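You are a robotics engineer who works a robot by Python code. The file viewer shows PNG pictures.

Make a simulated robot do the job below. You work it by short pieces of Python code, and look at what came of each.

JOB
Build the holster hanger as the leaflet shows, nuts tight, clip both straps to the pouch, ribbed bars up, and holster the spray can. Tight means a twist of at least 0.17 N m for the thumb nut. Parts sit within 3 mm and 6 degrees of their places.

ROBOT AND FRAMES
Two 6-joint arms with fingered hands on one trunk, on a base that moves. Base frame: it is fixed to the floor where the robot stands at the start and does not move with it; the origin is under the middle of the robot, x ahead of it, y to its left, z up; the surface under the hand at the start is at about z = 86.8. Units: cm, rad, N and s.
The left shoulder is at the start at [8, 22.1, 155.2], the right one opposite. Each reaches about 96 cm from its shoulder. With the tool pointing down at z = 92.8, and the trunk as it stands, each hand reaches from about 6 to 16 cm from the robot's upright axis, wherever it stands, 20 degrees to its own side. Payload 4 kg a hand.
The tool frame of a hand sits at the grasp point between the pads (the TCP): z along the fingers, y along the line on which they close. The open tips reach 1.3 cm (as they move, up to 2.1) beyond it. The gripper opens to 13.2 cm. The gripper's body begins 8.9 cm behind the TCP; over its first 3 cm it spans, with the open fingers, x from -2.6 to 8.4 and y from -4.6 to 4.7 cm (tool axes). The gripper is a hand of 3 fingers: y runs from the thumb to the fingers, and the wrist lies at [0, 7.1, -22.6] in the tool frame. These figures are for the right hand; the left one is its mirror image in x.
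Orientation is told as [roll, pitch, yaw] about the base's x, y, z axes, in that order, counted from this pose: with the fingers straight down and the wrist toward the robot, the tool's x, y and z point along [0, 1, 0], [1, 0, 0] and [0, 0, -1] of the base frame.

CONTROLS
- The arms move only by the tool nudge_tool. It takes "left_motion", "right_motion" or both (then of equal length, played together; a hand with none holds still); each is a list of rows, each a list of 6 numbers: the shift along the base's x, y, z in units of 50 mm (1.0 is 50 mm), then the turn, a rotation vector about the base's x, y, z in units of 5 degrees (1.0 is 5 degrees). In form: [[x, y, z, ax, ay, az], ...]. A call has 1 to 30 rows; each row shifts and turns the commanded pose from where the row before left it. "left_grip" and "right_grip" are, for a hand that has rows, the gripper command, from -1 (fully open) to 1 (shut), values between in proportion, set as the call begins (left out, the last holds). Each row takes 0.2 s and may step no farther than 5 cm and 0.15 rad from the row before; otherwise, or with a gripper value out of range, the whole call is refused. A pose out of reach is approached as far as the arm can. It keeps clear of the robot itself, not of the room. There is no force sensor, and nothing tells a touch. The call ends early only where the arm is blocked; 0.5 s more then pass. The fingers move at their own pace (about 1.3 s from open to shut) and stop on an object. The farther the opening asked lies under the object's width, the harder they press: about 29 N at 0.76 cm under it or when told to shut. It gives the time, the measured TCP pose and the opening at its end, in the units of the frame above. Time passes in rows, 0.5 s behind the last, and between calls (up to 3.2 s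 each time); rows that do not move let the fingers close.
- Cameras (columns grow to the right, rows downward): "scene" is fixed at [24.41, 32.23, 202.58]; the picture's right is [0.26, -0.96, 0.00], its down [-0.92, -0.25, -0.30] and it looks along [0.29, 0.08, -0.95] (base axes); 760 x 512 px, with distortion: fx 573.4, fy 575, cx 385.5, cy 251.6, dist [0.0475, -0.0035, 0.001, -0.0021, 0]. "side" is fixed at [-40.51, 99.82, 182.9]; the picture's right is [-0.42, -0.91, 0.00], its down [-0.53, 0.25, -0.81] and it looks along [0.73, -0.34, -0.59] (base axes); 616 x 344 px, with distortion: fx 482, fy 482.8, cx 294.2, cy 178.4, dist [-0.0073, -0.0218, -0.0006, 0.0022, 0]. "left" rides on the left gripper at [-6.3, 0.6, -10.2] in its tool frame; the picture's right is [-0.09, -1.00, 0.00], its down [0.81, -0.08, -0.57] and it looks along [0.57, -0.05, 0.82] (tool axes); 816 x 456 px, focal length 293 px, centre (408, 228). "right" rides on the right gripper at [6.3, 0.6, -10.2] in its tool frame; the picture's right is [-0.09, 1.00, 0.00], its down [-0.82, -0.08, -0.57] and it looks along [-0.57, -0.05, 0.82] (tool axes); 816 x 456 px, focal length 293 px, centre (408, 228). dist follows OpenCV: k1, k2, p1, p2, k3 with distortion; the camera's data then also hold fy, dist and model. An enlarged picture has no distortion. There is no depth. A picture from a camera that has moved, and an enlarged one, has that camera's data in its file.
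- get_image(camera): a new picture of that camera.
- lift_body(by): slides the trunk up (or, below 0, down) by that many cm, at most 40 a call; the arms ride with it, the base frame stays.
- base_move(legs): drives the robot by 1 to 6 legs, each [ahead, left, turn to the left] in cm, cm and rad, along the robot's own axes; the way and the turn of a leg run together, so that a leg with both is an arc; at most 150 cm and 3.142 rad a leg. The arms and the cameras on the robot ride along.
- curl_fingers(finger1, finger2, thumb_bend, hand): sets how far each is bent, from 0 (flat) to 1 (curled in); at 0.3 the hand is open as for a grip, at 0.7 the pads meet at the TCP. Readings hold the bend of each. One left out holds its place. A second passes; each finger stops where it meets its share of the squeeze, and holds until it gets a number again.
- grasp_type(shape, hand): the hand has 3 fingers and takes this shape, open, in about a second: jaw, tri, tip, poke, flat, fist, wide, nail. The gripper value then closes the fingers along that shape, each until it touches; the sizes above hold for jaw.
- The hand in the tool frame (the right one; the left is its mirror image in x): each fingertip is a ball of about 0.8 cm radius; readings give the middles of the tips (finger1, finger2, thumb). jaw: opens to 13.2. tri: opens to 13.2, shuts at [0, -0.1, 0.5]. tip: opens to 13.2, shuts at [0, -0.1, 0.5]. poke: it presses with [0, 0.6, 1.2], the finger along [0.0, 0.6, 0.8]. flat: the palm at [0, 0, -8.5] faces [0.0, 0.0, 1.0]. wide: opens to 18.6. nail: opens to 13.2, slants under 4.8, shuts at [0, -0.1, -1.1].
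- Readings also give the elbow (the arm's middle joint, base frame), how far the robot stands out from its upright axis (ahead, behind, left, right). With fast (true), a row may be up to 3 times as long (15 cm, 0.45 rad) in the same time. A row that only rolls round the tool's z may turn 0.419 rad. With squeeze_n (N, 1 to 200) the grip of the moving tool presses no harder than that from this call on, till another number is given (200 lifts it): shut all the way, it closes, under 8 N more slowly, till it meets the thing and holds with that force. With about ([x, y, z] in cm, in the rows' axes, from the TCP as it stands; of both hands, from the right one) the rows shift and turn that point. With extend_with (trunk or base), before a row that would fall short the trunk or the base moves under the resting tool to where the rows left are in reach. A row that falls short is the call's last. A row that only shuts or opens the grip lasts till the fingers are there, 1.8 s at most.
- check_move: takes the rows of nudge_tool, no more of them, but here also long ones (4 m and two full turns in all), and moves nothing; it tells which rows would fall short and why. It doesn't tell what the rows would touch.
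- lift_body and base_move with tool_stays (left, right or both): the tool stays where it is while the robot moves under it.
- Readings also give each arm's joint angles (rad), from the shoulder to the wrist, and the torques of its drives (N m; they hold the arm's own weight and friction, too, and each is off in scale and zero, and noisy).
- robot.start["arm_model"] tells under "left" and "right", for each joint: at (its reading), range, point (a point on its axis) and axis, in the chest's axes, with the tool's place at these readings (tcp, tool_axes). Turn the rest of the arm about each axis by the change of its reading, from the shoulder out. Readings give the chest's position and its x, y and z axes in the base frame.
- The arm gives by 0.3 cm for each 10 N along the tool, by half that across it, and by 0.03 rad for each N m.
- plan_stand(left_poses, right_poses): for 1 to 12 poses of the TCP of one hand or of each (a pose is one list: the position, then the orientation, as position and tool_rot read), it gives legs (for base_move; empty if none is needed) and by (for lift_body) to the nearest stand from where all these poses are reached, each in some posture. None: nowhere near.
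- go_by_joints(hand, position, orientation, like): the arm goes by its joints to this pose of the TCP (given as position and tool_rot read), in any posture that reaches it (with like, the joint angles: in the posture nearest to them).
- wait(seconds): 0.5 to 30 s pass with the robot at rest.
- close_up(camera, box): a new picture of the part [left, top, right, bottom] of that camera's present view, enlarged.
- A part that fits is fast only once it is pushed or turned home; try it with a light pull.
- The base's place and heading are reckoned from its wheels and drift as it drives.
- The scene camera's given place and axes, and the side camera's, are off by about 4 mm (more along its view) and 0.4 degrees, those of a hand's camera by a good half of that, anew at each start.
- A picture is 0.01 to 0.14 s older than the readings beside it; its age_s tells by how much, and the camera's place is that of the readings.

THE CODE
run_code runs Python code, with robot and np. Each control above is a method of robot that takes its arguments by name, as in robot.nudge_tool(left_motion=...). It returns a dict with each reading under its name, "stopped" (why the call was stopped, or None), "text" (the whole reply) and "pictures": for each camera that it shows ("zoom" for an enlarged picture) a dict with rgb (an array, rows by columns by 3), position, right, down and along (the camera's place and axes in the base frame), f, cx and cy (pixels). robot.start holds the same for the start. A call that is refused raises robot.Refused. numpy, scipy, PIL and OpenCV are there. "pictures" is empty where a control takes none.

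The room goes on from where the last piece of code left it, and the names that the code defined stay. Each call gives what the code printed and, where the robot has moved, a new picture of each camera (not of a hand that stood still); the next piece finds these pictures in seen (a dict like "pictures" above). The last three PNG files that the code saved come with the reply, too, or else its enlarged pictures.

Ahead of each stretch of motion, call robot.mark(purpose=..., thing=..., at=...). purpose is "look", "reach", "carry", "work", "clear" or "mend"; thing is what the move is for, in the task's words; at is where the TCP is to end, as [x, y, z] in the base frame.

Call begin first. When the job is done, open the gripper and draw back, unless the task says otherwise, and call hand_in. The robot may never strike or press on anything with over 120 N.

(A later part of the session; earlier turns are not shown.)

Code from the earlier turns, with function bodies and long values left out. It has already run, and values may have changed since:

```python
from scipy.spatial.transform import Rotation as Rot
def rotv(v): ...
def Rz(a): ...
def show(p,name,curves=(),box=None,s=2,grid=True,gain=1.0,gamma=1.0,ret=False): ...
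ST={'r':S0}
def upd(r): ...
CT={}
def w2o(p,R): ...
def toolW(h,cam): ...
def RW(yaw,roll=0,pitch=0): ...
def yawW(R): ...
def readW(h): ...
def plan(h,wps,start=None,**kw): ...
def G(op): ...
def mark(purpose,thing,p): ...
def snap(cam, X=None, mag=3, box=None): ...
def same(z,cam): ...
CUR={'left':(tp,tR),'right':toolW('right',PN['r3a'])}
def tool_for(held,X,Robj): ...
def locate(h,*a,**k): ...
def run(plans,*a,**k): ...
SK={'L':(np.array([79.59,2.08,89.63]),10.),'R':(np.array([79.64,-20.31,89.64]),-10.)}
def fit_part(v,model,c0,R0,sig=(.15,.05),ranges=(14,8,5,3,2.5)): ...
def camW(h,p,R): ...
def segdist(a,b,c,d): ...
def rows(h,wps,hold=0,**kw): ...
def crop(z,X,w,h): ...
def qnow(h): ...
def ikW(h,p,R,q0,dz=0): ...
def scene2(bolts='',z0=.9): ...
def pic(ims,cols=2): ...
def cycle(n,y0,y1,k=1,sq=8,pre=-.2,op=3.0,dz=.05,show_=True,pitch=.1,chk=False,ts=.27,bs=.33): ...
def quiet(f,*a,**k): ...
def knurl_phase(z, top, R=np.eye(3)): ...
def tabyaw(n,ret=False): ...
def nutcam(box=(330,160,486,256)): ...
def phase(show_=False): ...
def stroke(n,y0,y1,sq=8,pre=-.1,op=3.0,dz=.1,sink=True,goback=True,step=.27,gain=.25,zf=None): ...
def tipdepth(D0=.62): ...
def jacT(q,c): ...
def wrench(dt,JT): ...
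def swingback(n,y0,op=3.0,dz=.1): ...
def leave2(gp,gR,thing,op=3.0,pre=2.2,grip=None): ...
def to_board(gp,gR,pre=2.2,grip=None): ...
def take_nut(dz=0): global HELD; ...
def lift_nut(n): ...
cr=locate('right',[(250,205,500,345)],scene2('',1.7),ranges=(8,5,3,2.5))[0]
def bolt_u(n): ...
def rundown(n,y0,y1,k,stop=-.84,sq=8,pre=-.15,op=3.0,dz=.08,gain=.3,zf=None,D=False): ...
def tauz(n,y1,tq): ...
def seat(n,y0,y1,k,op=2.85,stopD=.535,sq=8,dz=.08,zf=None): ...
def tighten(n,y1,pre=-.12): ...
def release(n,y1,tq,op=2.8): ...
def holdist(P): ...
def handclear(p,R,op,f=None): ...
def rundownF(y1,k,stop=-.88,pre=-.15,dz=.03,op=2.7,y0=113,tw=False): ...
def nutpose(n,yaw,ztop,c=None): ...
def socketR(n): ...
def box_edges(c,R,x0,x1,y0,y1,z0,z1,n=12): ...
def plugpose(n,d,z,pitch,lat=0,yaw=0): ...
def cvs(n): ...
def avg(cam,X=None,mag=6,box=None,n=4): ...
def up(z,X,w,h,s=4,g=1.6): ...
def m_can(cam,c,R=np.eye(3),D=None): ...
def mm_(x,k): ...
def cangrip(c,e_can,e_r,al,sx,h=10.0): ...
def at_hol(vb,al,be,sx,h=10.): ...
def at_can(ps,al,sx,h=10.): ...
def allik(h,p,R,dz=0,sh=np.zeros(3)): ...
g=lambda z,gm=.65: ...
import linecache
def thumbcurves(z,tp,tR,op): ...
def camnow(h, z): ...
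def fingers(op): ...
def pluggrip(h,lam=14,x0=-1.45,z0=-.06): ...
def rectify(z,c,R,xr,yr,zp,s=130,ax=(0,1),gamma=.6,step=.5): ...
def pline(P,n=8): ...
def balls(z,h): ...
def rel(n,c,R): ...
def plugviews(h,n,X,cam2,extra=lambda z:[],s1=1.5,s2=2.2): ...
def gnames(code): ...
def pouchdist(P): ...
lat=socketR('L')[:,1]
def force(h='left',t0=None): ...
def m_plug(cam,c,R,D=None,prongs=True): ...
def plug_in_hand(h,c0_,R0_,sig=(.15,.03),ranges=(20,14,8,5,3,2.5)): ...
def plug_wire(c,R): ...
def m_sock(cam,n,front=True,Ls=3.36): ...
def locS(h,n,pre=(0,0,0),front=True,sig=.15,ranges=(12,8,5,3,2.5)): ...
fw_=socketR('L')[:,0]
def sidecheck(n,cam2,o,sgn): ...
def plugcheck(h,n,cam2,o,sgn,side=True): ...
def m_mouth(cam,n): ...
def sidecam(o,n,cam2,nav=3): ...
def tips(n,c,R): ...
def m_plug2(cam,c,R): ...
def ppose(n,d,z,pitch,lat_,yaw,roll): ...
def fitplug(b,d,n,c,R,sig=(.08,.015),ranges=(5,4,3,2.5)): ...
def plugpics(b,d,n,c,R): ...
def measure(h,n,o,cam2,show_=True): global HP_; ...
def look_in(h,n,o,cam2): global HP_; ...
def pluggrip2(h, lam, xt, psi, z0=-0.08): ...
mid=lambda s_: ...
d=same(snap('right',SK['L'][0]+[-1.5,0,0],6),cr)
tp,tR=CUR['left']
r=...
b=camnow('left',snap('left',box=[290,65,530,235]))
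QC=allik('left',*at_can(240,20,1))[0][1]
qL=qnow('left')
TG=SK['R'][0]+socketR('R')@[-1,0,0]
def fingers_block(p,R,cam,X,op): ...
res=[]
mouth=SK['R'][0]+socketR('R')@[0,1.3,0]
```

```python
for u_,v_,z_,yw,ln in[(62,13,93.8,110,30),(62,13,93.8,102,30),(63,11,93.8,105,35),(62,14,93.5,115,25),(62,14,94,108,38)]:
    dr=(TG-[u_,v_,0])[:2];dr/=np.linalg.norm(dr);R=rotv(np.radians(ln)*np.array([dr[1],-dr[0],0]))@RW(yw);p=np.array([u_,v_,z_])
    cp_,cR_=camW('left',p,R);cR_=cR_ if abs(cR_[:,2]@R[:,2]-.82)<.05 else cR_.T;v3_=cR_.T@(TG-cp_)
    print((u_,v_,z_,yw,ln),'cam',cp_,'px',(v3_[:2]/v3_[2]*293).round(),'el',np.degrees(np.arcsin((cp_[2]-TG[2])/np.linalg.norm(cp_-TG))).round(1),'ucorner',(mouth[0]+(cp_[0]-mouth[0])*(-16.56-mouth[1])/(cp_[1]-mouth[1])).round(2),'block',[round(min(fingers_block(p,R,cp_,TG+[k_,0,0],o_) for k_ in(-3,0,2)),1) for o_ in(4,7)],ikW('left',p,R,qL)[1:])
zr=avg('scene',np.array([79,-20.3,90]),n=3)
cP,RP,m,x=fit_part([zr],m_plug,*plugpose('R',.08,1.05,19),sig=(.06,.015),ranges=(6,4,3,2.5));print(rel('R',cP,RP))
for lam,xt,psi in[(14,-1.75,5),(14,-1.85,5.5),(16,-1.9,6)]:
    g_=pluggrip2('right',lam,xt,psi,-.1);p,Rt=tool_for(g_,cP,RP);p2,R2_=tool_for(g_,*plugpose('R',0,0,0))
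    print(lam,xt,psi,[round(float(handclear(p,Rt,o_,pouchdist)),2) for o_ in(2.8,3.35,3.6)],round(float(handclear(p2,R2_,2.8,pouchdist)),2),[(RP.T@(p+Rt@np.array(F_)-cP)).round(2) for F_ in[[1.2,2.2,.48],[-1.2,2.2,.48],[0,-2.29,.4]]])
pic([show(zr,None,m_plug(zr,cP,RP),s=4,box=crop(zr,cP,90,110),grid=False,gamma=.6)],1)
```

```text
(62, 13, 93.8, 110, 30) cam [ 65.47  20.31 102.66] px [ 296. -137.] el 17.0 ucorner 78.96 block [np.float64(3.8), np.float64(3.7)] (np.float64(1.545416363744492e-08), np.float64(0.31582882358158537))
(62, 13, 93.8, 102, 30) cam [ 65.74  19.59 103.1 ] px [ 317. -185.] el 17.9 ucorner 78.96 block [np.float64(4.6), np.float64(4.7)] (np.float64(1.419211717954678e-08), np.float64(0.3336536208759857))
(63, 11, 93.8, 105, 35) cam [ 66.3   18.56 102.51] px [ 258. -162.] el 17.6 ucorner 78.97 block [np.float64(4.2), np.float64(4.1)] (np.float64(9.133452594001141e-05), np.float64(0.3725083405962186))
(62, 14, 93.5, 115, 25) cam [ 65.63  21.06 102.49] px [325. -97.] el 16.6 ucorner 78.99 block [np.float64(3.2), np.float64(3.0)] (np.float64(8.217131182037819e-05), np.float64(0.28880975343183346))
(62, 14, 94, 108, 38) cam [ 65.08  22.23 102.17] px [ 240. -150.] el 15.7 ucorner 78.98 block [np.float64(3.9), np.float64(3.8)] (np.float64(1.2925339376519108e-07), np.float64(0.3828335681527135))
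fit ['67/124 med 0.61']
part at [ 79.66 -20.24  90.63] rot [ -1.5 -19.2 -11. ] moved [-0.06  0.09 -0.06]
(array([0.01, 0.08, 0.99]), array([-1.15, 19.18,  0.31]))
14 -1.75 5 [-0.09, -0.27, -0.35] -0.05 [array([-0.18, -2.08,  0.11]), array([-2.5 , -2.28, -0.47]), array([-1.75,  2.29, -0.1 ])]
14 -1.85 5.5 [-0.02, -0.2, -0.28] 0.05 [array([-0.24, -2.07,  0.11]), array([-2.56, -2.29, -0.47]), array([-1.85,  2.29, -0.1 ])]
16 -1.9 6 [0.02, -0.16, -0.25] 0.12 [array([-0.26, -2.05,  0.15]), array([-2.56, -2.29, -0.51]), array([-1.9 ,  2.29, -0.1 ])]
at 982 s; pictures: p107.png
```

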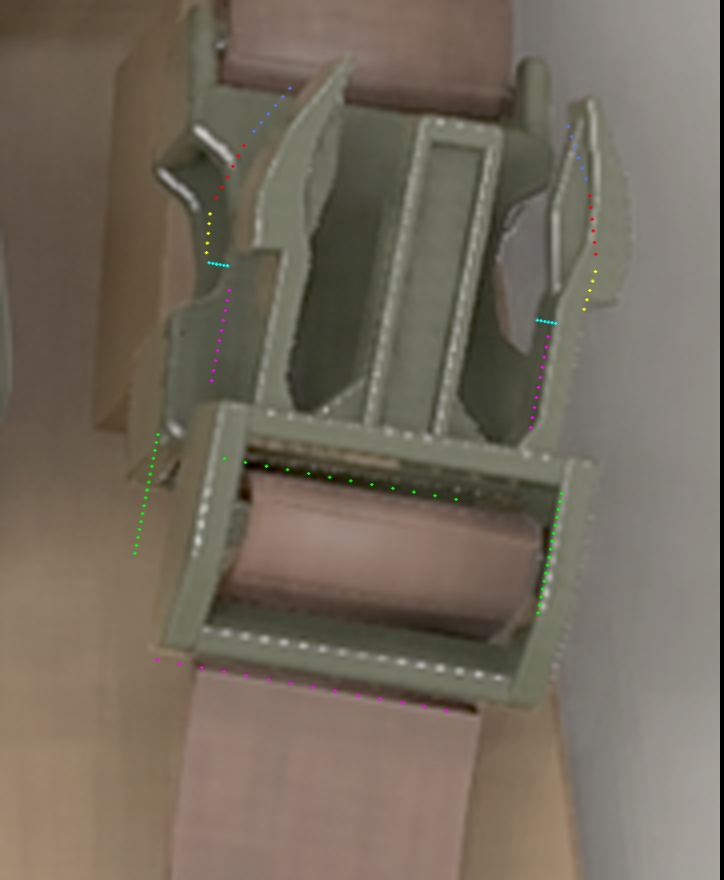

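```python
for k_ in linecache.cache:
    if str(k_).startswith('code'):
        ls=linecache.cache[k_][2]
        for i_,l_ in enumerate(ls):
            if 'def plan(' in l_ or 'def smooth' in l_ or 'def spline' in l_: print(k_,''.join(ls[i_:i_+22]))
dr=(TG-[62.5,13,0])[:2];dr/=np.linalg.norm(dr);LCAM=(np.array([62.5,13,94.]),rotv(np.radians(38)*np.array([dr[1],-dr[0],0]))@RW(108))
CUR['right']=toolW('right',d) if False else CUR['right']
PR_=plugpose('R',.12,1.08,19,-.2,-1);GR=pluggrip2('right',14,-1.8,5,-.1);gp,gR=tool_for(GR,*PR_);pre=gp+[-1.0,-.1,2.6]
print(gp,yawW(gR),handclear(pre,gR,3.9,pouchdist),CUR['right'][0],readW('right')[0])
```

```text
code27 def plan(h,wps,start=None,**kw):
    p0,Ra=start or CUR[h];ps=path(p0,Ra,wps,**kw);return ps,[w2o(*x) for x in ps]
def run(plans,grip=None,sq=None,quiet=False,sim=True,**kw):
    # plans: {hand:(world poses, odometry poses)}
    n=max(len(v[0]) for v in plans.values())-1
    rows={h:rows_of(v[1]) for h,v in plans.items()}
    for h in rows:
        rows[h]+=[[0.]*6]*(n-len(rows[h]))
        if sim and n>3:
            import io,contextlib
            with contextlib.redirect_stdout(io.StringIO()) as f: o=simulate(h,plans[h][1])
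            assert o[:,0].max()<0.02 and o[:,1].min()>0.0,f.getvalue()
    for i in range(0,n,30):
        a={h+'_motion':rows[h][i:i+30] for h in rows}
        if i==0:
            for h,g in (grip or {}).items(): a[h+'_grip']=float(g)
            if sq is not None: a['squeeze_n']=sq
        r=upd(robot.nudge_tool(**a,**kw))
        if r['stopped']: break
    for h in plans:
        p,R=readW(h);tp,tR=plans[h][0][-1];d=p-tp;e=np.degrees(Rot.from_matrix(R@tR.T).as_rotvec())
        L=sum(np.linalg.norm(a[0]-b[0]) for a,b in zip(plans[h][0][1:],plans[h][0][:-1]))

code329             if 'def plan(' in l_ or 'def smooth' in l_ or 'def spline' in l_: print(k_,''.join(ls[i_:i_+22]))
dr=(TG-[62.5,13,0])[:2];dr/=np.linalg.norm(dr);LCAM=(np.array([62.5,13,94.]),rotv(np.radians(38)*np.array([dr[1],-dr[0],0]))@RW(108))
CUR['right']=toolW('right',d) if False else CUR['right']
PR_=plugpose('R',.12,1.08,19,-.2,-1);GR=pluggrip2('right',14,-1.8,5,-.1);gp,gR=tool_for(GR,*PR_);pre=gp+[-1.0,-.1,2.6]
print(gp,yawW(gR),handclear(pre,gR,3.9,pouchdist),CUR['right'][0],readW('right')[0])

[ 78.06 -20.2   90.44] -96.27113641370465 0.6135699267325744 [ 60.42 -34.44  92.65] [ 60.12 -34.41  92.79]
at 982 s; pictures: none, as the robot has not moved
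```

```python
mark('reach','right strap plug (left hand lets go and moves aside)',gp)
upd(robot.grasp_type(shape='jaw',hand='right'))
tp,tR=CUR['left'];first=[(tp-.15*fw_,tR),(tp-.45*fw_+.05*lat,tR),(tp-.8*fw_+.1*lat+[0,0,.35],tR),(tp-1.3*fw_+.1*lat+[0,0,1.5],tR)]
rest,_=plan('left',[(np.array([73.5,3.2,95.]),rotv(.25*Rot.from_matrix(LCAM[1]@tR.T).as_rotvec())@tR),LCAM],start=first[-1])
psl=[CUR['left']]+first+rest[1:]
rp,rR=CUR['right'];psr,_=plan('right',[(np.array([68.5,-28,96.5]),rotv(.55*Rot.from_matrix(gR@rR.T).as_rotvec())@rR),(pre,gR)])
n_=max(len(psl),len(psr))+2;psl+=[psl[-1]]*(n_-len(psl));psr+=[psr[-1]]*(n_-len(psr));print(n_)
print(min(handclear(p,R,3.9,pouchdist) for p,R in psl),min(handclear(p,R,3.9,pouchdist) for p,R in psr))
r=run({'left':(psl,[w2o(*x) for x in psl]),'right':(psr,[w2o(*x) for x in psr])},{'left':G(4.0),'right':G(3.9)},8)
```

```text
17
0.047540529558426914 0.6135699267325586
left at [62.48 13.15 94.24] yaw 105.7 off [-0.02  0.15  0.24] [ 0.07 -0.54  0.2 ] open 4.12 t 986.2 chest z 139.42
right at [ 77.01 -20.06  92.94] yaw -96.1 off [-0.05  0.24 -0.1 ] [ 0.08 -0.02  0.16] open 3.98 t 986.2 chest z 139.42
at 986 s; pictures: scene, right, left, side
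```

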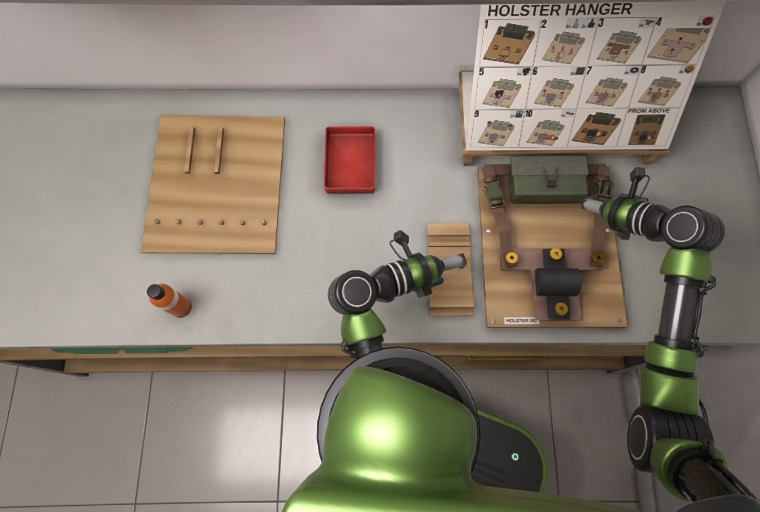

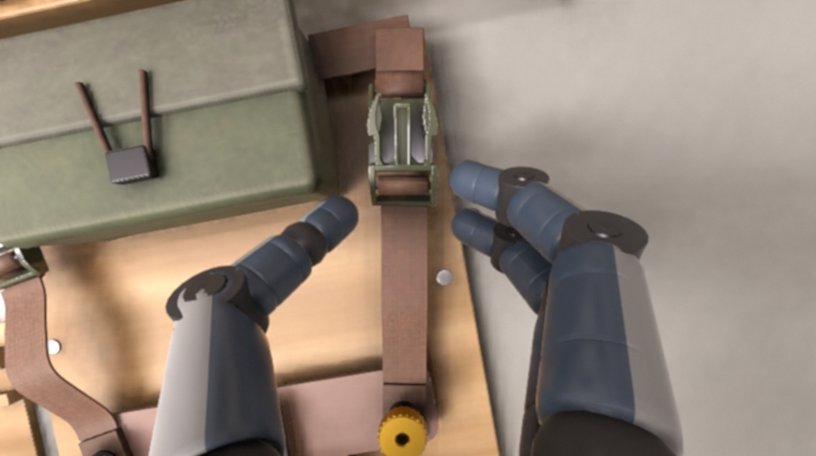

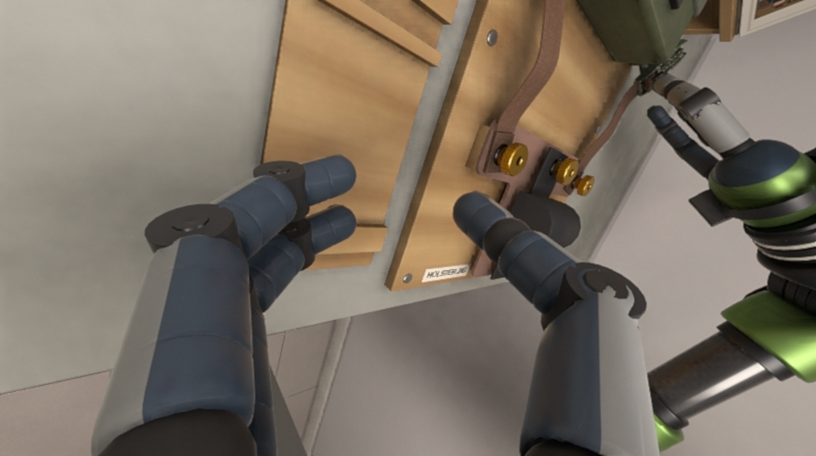

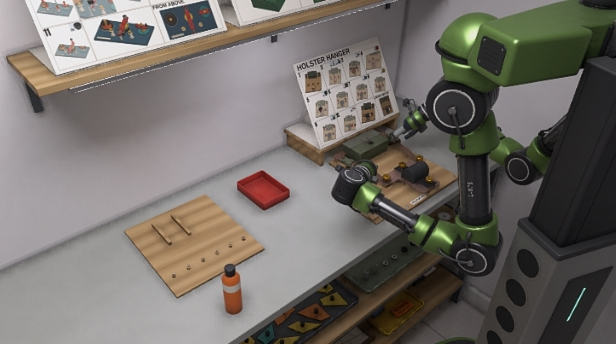

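```python
cl=locate('left',[(370,0,816,250),(370,120,700,330)],scene2('',1.7),mask=True,ranges=(16,10,7,5,3,2.5),name='b.png')[0]
ims=locS('right','R',front=False,ranges=(20,14,8,5,3,2.5))
b=camnow('right',snap('right',box=[286,65,526,235]));d=same(snap('left',SK['R'][0]+[-1,0,.7],6),cl)
zL=snap('scene',np.array([79,2,90]),6)
pic(ims+[show(b,None,m_plug(b,*PR_),s=1.2,grid=False,gamma=.7),show(d,None,m_mouth(d,'R')+balls(d,'right'),s=1.2,grid=False,gamma=.6),show(zL,None,[],s=1.2,grid=False,gamma=.6)],2)
```

```text
fit ['174/404 med 0.34', '228/404 med 0.39']
left pnp d [ 0.01 -0.1  -0.23] [-0.07  0.07  0.13] sd [0.02 0.01 0.02] tool [62.49 13.   94.16] yaw 105.71 tilt [ 15.76 -31.65] vs CUR [ 0.01 -0.15 -0.08]
   actual-cmd [0.16 0.69 0.42] [-0.14 -0.37 -0.25]
fit ['50/60 med 0.42', '76/404 med 0.59']
locS [ 0.12 -0.09 -0.08] [-0.02 -0.19  0.15] sd [0.02 0.02 0.01] tool [ 77.17 -20.15  92.86] minus reading [ 0.16 -0.09 -0.08]
at 986 s; pictures: b.png, p108.png
```

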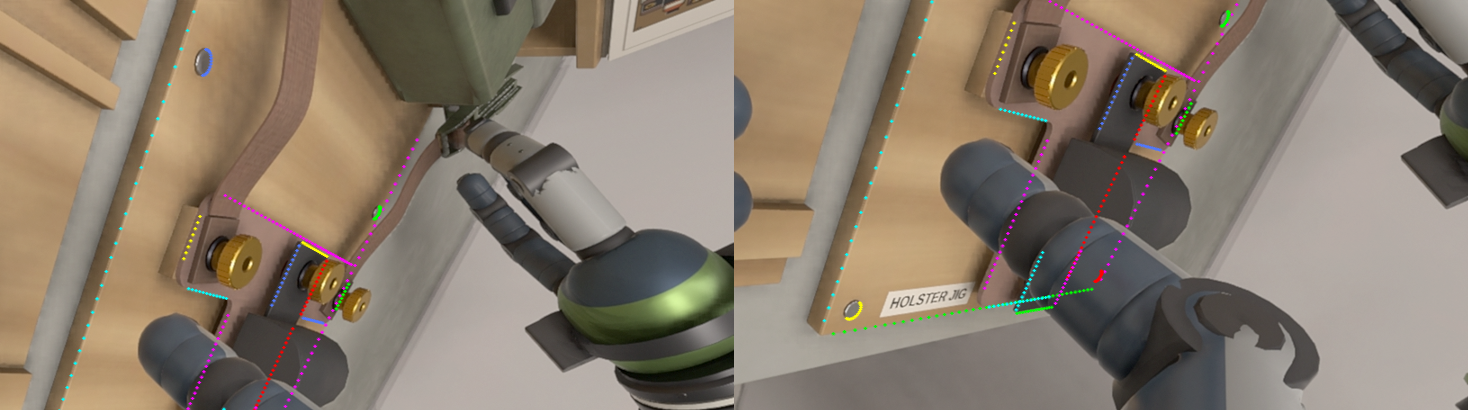

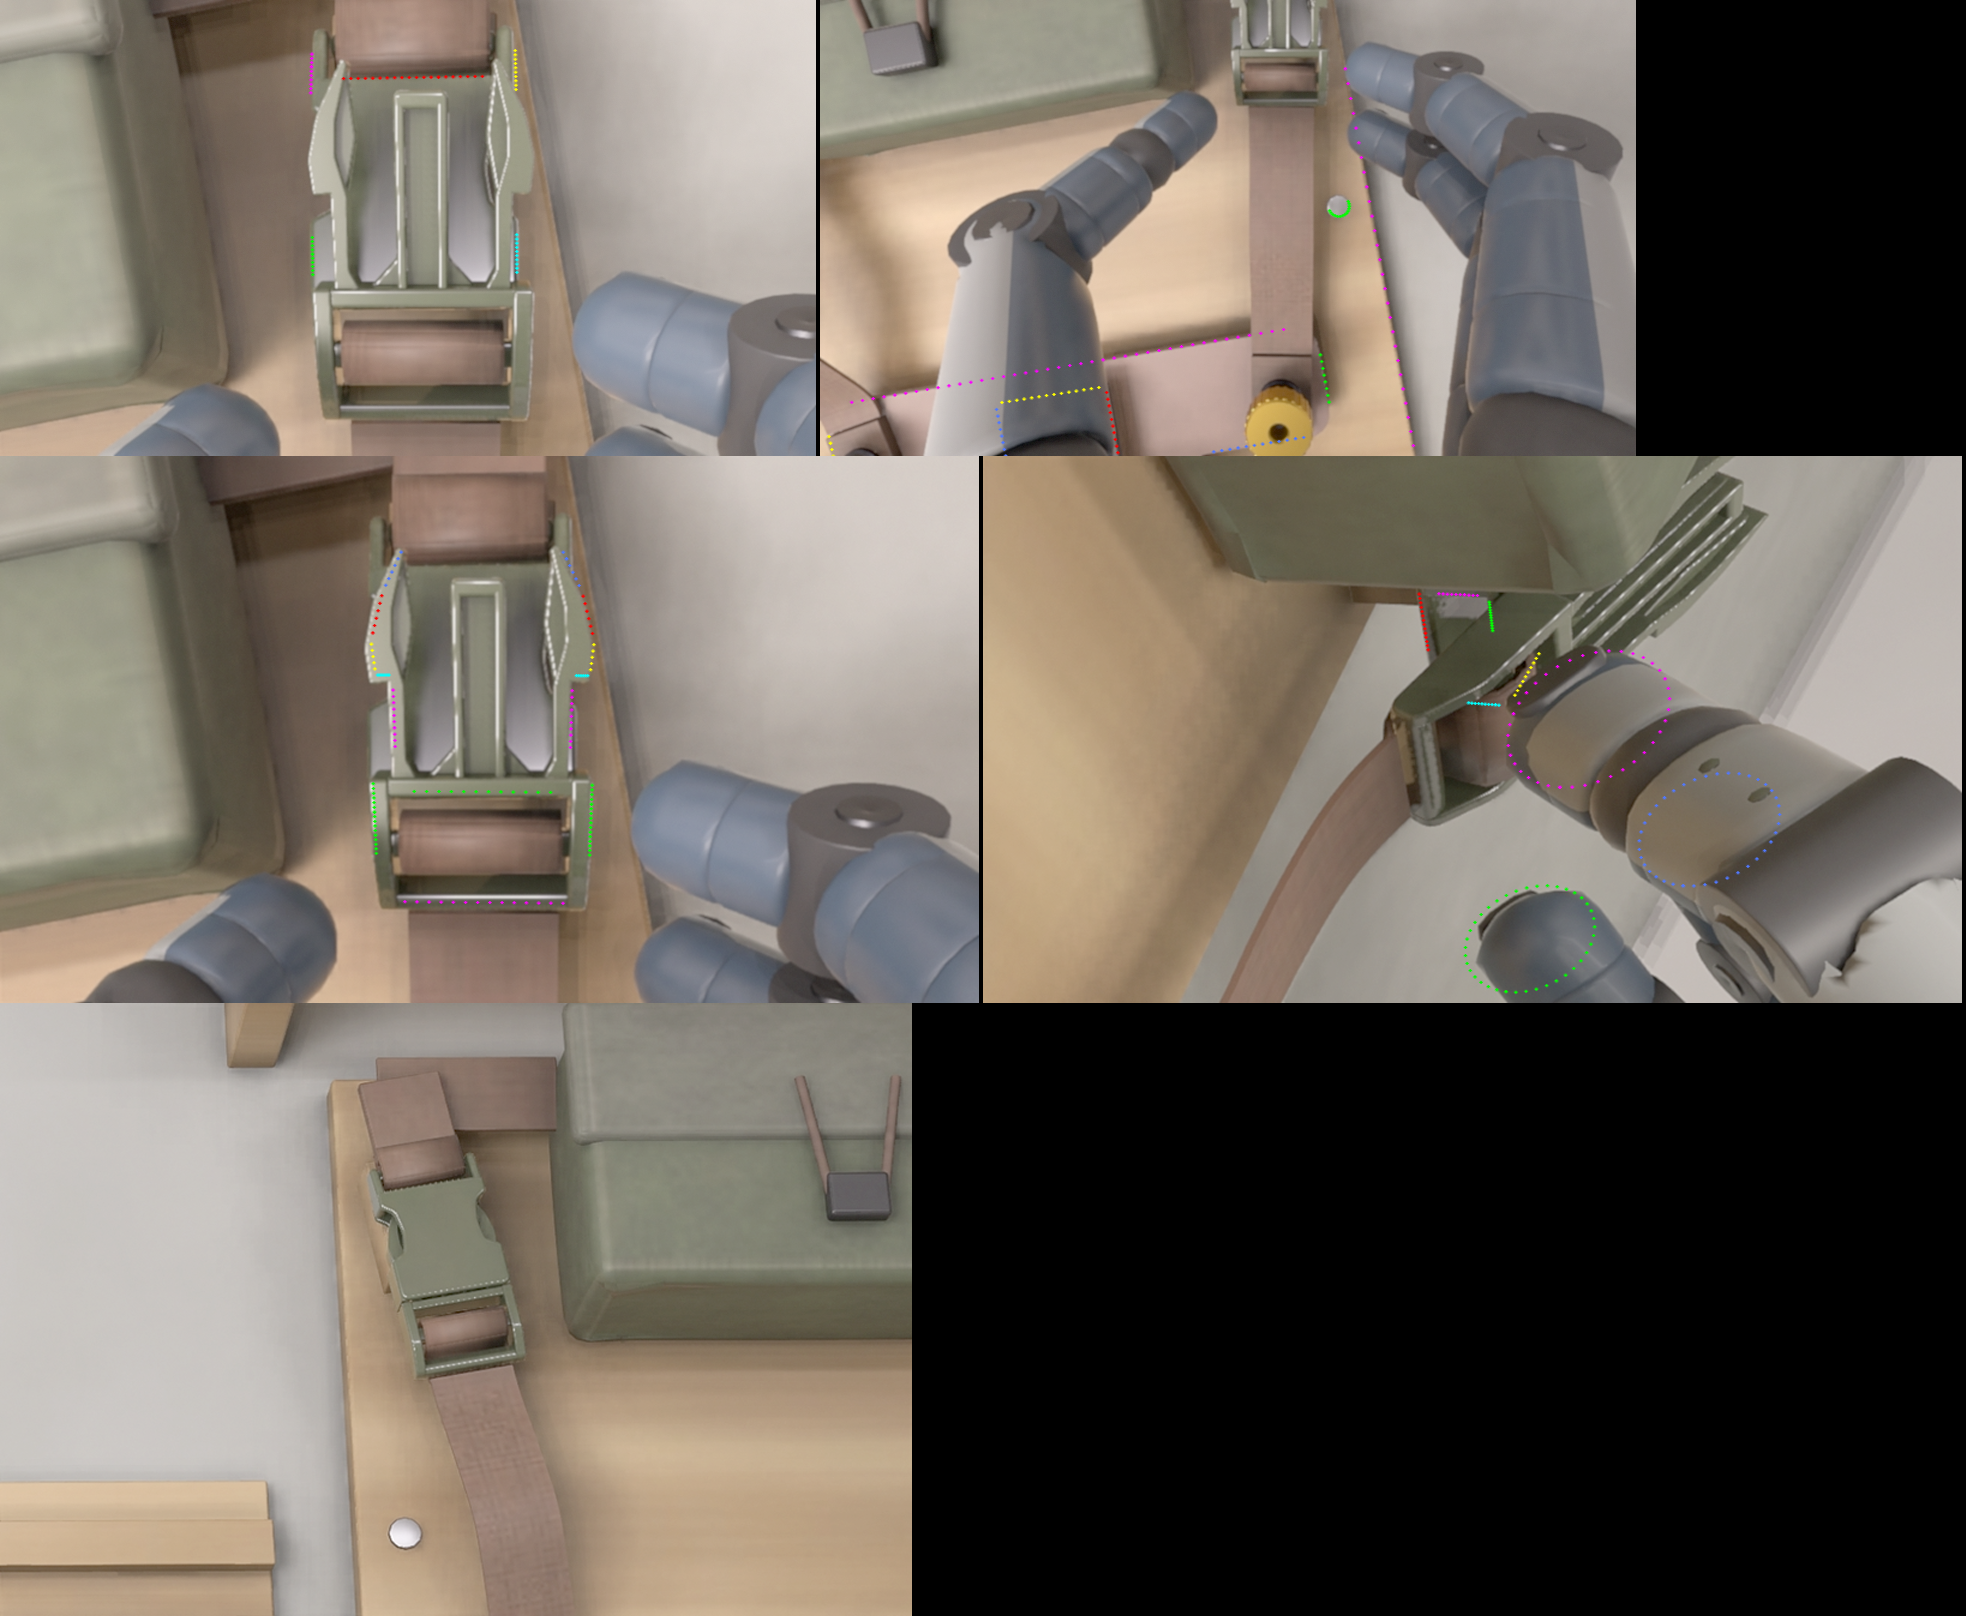

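```python
def m_plug3(cam,c,R):
    e=R.T@(cam['position']-c)
    if abs(e[1])<.7*e[2]: return m_plug(cam,c,R)
    s=np.sign(e[1]);w,t,L,h=1.62,.46,2.13,.285
    return [c+k@R.T for k in[pline([(-L+.2,s*w,-t),(-.9,s*w,-t)],20),pline([(-L+.05,-s*w,.1),(-1.5,-s*w,t-.06)],10),pline([(1.4,-s*1.54,h),(1.78,-s*1.58,h),(2.43,-s*1.39,h),(2.95,-s*1.1,h)],10)]]
cP,RP,m,x=fit_part([b,d],m_plug3,*plugpose('R',.05,1.08,19,-.15,-1),sig=(.08,.015),ranges=(8,6,4,3,2.5));print(rel('R',cP,RP))
for lam,xt,psi in[(14,-1.6,4),(14,-1.75,5),(14,-1.85,5.5),(16,-1.9,6)]:
    g_=pluggrip2('right',lam,xt,psi,-.1);p,Rt=tool_for(g_,cP,RP)
    print(lam,xt,psi,[round(float(handclear(p,Rt,o_,pouchdist)),2) for o_ in(2.8,3.3,3.6)],[round(float(handclear(p-k_*socketR('R')[:,1],Rt,3.3,pouchdist)),2) for k_ in(.3,.5)])
pic([show(b,None,m_plug(b,cP,RP),s=2,box=(230,40,600,420),grid=False,gamma=.7),show(d,None,plug_wire(cP,RP),s=2.4,box=(280,0,700,330),grid=False,gamma=.6)],2)
```

```text
fit ['89/124 med 0.40', '39/60 med 0.21']
part at [ 79.68 -20.46  90.71] rot [ -0.8 -19.8  -9.4] moved [ 0.02  0.01 -0.01]
(array([ 0.07, -0.14,  1.07]), array([ 0.3 , 19.73,  0.87]))
14 -1.6 4 [0.02, -0.15, -0.25] [0.07, 0.22]
14 -1.75 5 [0.12, -0.05, -0.15] [0.17, 0.32]
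14 -1.85 5.5 [0.19, 0.02, -0.08] [0.24, 0.39]
16 -1.9 6 [0.23, 0.06, -0.04] [0.29, 0.44]
at 986 s; pictures: p109.png
```

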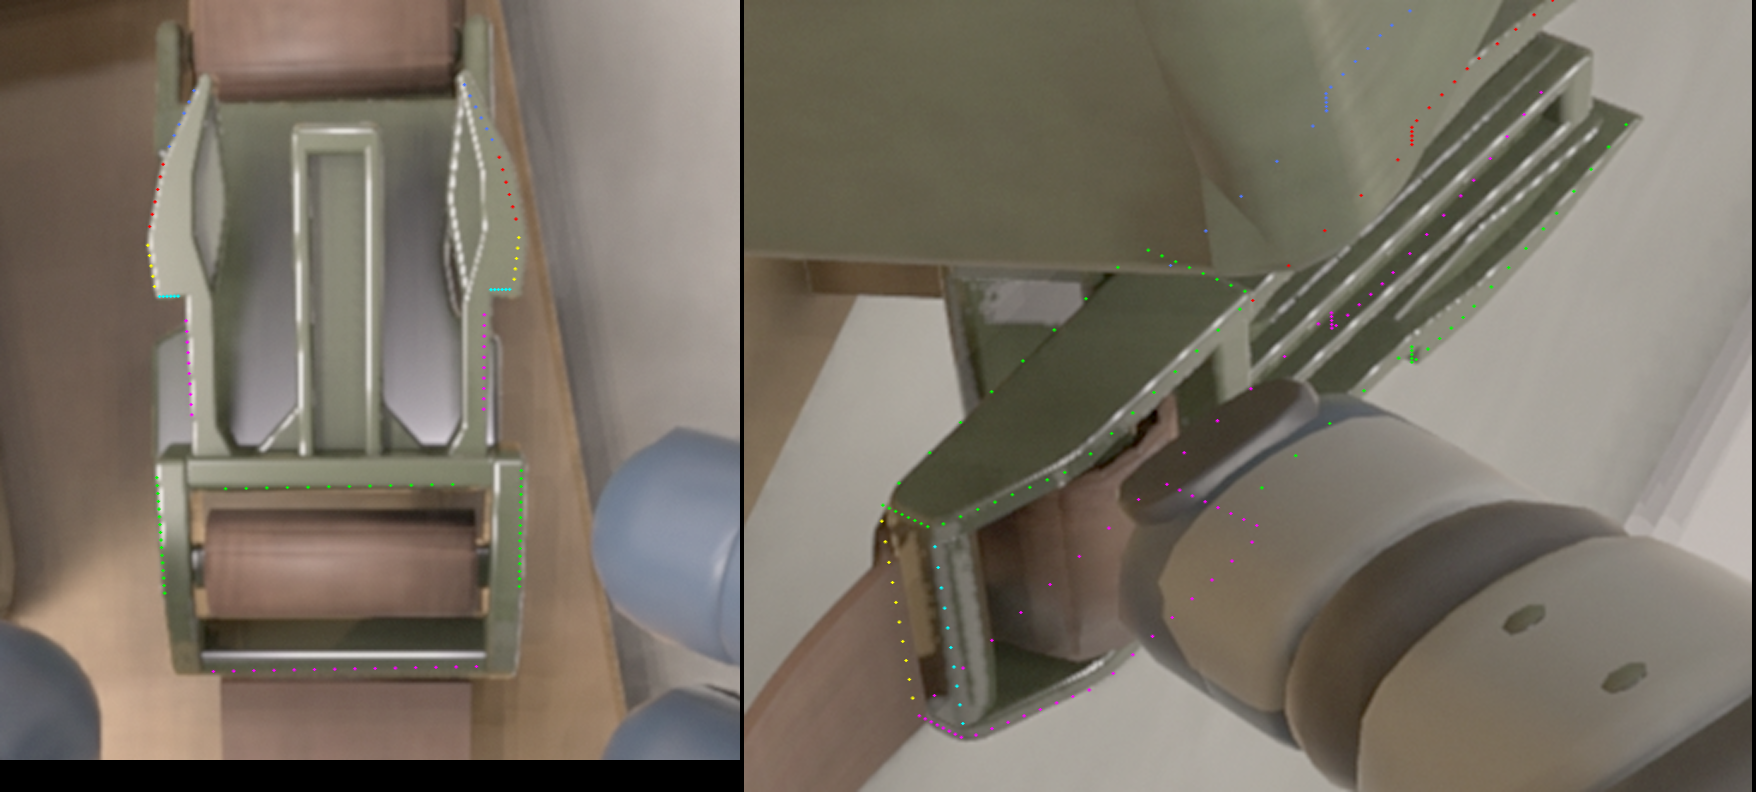

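```python
def thumb_at(h,c,R,lam,psi,xyz):
    s=1 if h=='left' else -1;l_=np.radians(lam);z=np.array([np.sin(l_),0,-np.cos(l_)]);y=np.array([0,s,0.]);Rt=R@Rz(-s*np.radians(psi))@np.c_[np.cross(y,z),y,z]
    return c+R@xyz-Rt@np.array(ST['r'][h+'_fingertips'][2]),Rt
print(ST['r']['right_fingertips'])
g1,gR=thumb_at('right',cP,RP,14,5,[-2.25,2.72,.03]);tp,tR=CUR['right'];print(g1-tp,handclear(g1,gR,3.98,pouchdist))
TQR=np.array(ST['r']['right_joint torques'])
rows('right',[(g1+[-.35,0,1.7],gR),(g1+[-.15,0,.75],gR),(g1+[-.03,0,.15],gR),(g1,gR)],hold=2)
def stateR(front=False):
    quiet(locS,'right','R',front=front);b=camnow('right',snap('right',box=[286,65,526,235]));d=same(snap('left',SK['R'][0]+[-1,0,.5],6),cl);return b,d
def tipsin(h,c,R):
    tp,tR=CUR[h];return [(R.T@(tp+tR@np.array(F_)-c)).round(2) for F_ in ST['r'][h+'_fingertips']]
b,d=stateR();print(CUR['right'][0]-g1,tipsin('right',cP,RP),np.array(ST['r']['right_joint torques'])-TQR)
pic([show(b,None,m_plug(b,cP,RP)+balls(b,'right'),s=1.3,grid=False,gamma=.7),show(d,None,plug_wire(cP,RP)+balls(d,'right'),s=2,box=(250,0,700,400),grid=False,gamma=.6)],2)
```

```text
[[1.23, 2.78, 0.5], [-1.19, 2.71, 0.62], [0.06, -2.95, 0.42]]
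[ 0.34 -0.18 -2.48] 0.250125023469563
right at [ 77.17 -20.4   90.41] yaw -95.0 off [-0.33 -0.07  0.03] [-0.07  0.33 -0.3 ] open 3.98 t 987.5 chest z 139.42
[-0.13 -0.03  0.  ] [array([-0.72, -2.94,  0.28]), array([-3.04, -3.07, -0.42]), array([-2.36,  2.67,  0.08])] [ 0.48  0.12  0.12  0.07  0.03 -0.16  0.05]
at 988 s; pictures: scene, right, side, p110.png
```

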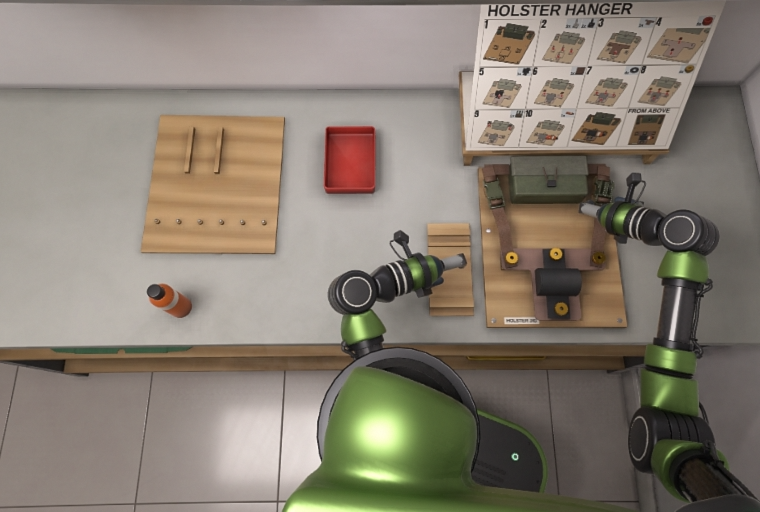

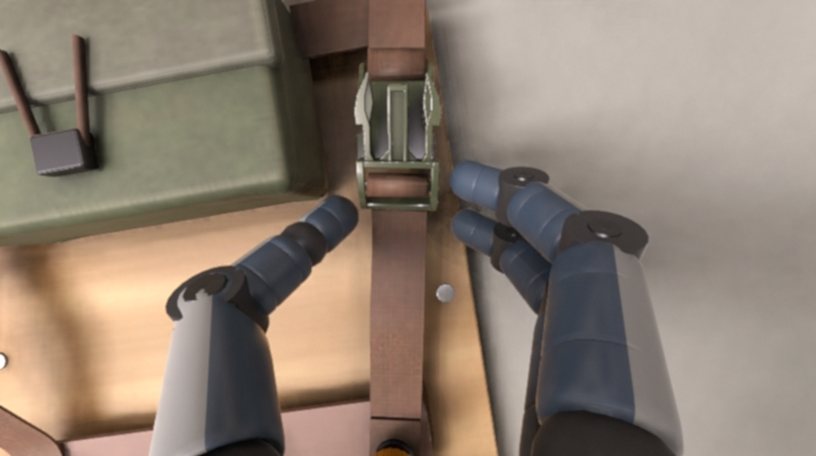

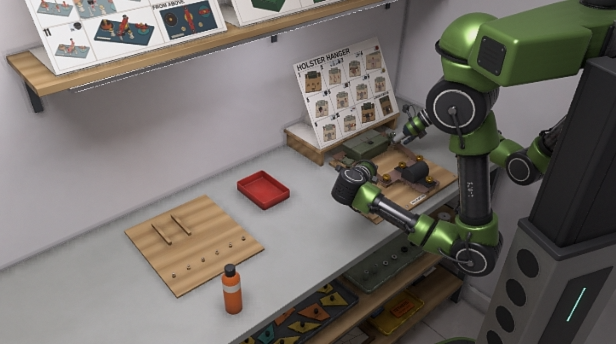

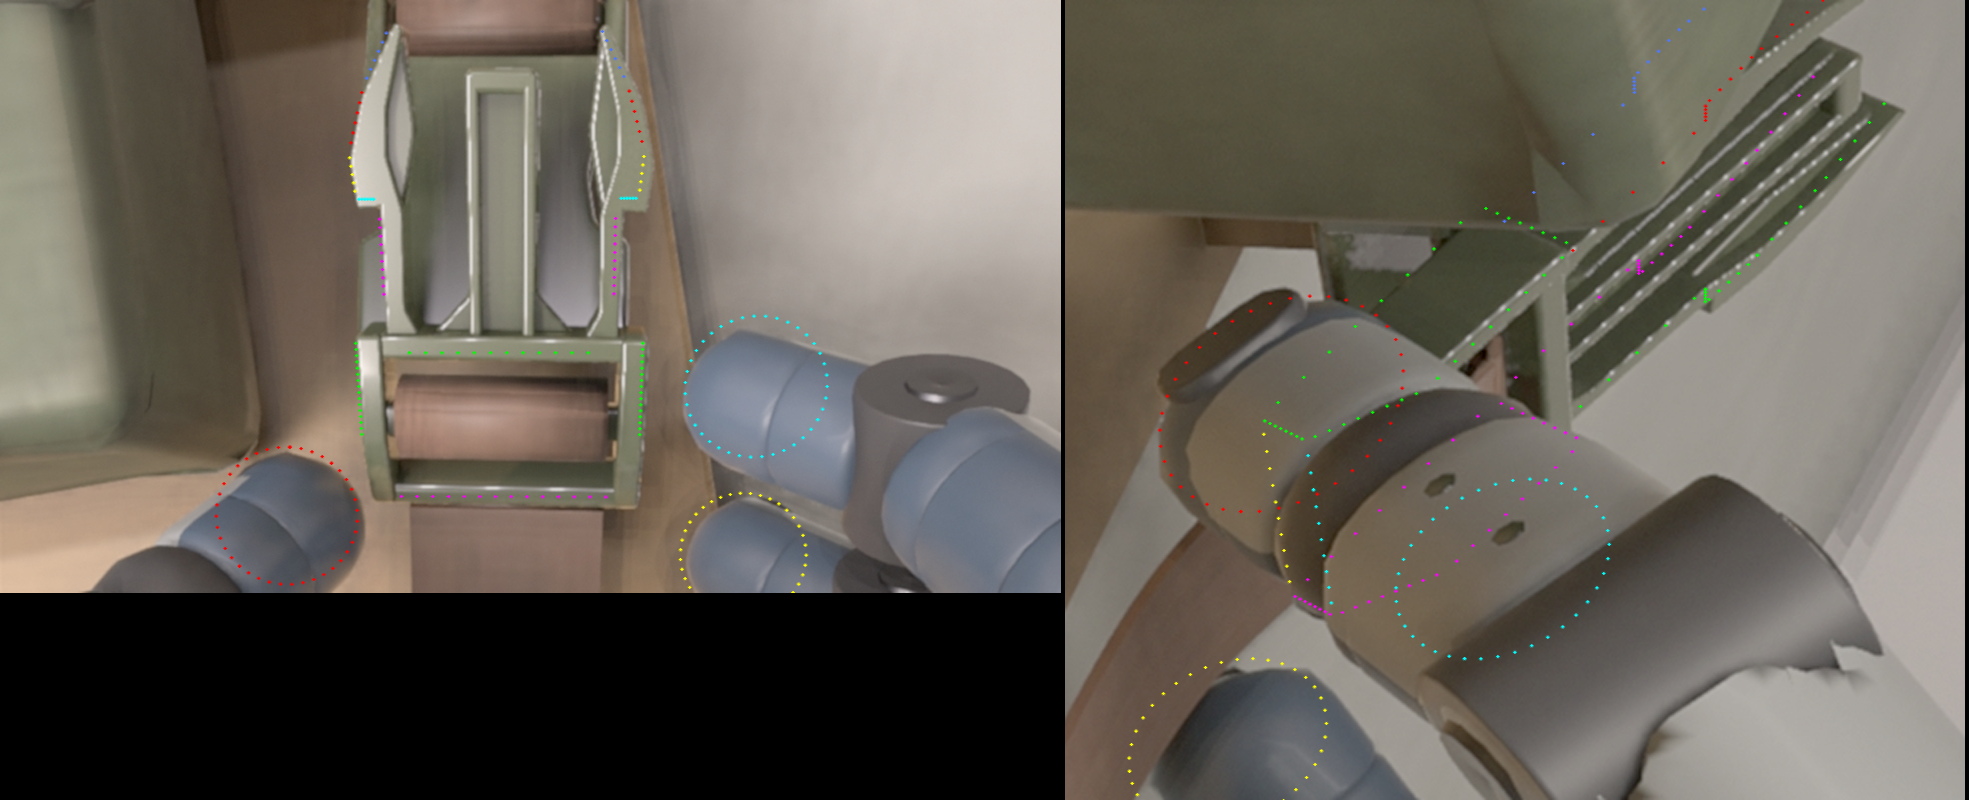

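```python
g2,gR2=thumb_at('right',cP,RP,14,5,[-1.77,2.3,-.12]);tp,tR=CUR['right'];print(g2-tp,handclear(g2,gR2,3.98,pouchdist))
g15,_=thumb_at('right',cP,RP,14,5,[-2.0,2.52,-.1])
TQR=np.array(ST['r']['right_joint torques'])
rows('right',[(g15,gR2),(g2,gR2)],hold=1)
b,d=stateR();cP,RP,m,x=fit_part([b,d],m_plug3,cP-.12*socketR('R')[:,1],RP,sig=(.08,.015),ranges=(10,8,6,4,3,2.5));print(rel('R',cP,RP))
print(CUR['right'][0]-g2,tipsin('right',cP,RP),np.array(ST['r']['right_joint torques'])-TQR,ST['r']['right_fingertips'])
pic([show(b,None,m_plug(b,cP,RP)+balls(b,'right'),s=1.3,grid=False,gamma=.7),show(d,None,plug_wire(cP,RP)+balls(d,'right'),s=2,box=(250,0,700,400),grid=False,gamma=.6)],2)
```

```text
[ 0.56 -0.47  0.01] 0.21465658709986501
right at [ 78.   -20.94  90.52] yaw -94.9 off [ 0.06 -0.12  0.13] [ 0.03  0.21 -0.24] open 3.99 t 988.4 chest z 139.42
fit ['45/124 med 0.58', '27/60 med 0.43']
part at [ 79.74 -20.57  90.82] rot [ -0.9 -20.8  -8.4] moved [0.08 0.01 0.11]
(array([ 0.14, -0.24,  1.18]), array([ 1.41, 20.75,  0.66]))
[ 0.11 -0.03 -0.08] [array([-0.2 , -3.22, -0.09]), array([-2.53, -3.32, -0.75]), array([-1.77,  2.42, -0.3 ])] [ 0.39  1.02 -0.04  0.01 -0.01  0.05 -0.07] [[1.23, 2.78, 0.5], [-1.19, 2.71, 0.62], [0.06, -2.95, 0.42]]
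at 988 s; pictures: scene, right, side, p111.png
```

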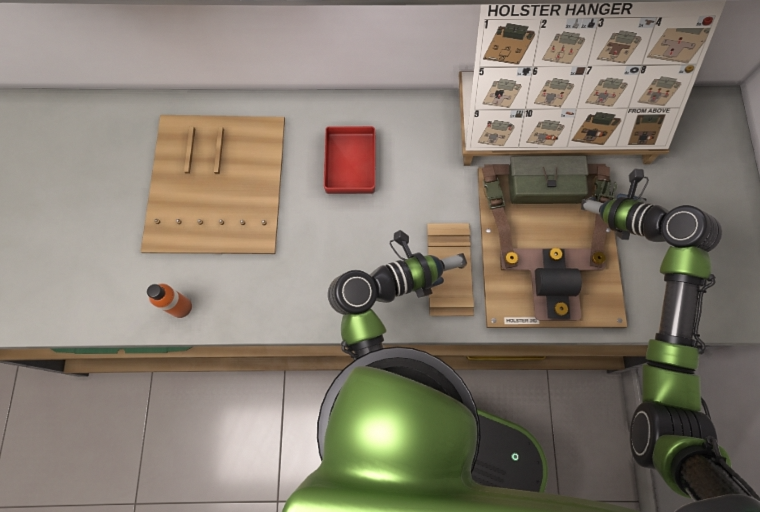

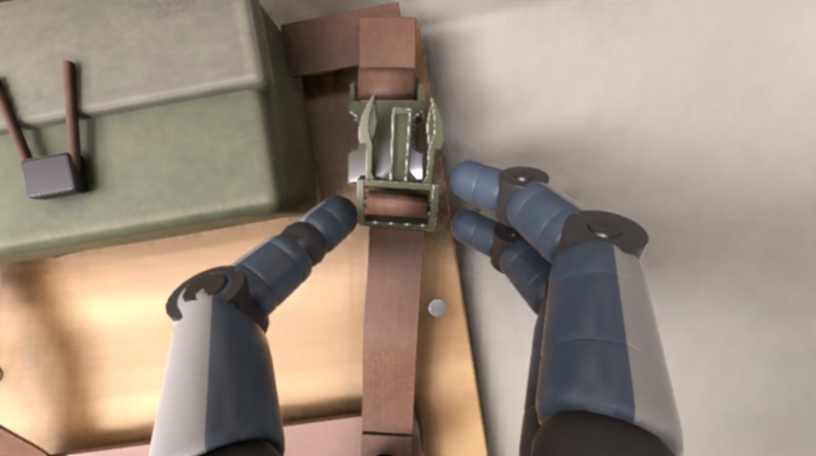

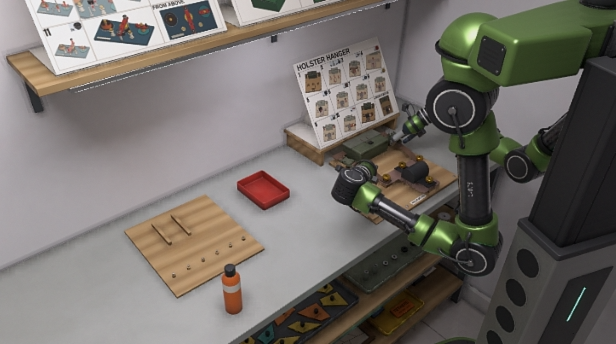

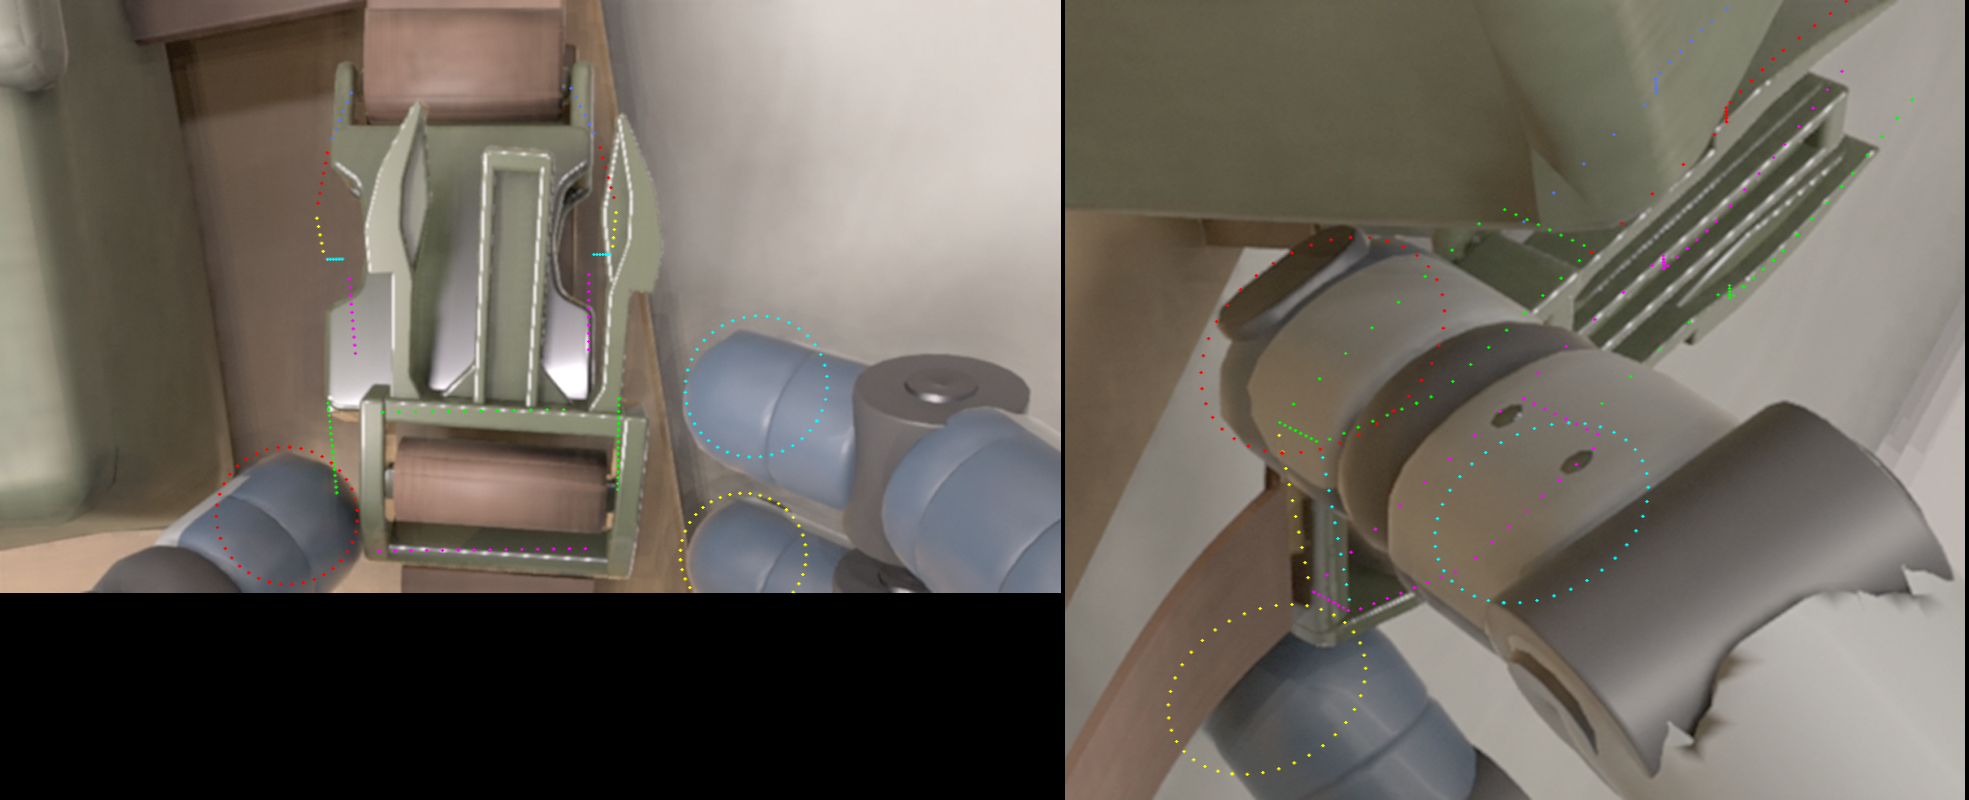

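```python
cP,RP,m,x=fit_part([b,d],m_plug3,*plugpose('R',-.08,1.03,20.5,-.62,-4),sig=(.08,.015),ranges=(10,8,6,4,3,2.5));print(rel('R',cP,RP))
print(tipsin('right',cP,RP),handclear(*CUR['right'],3.98,pouchdist))
pic([show(b,None,m_plug(b,cP,RP)+balls(b,'right'),s=1.3,grid=False,gamma=.7),show(d,None,plug_wire(cP,RP)+balls(d,'right'),s=2,box=(250,0,700,400),grid=False,gamma=.6)],2)
```

```text
fit ['82/124 med 0.39', '18/60 med 0.49']
part at [ 79.51 -20.88  90.57] rot [ -2.2 -20.6 -12.6] moved [ 0.05  0.03 -0.1 ]
(array([-0.03, -0.58,  0.93]), array([-2.8 , 20.65,  0.09]))
[array([ 0.26, -2.87, -0.03]), array([-2.06, -3.1 , -0.7 ]), array([-1.69,  2.65, -0.03])] 0.1508943579201426
at 988 s; pictures: p112.png
```

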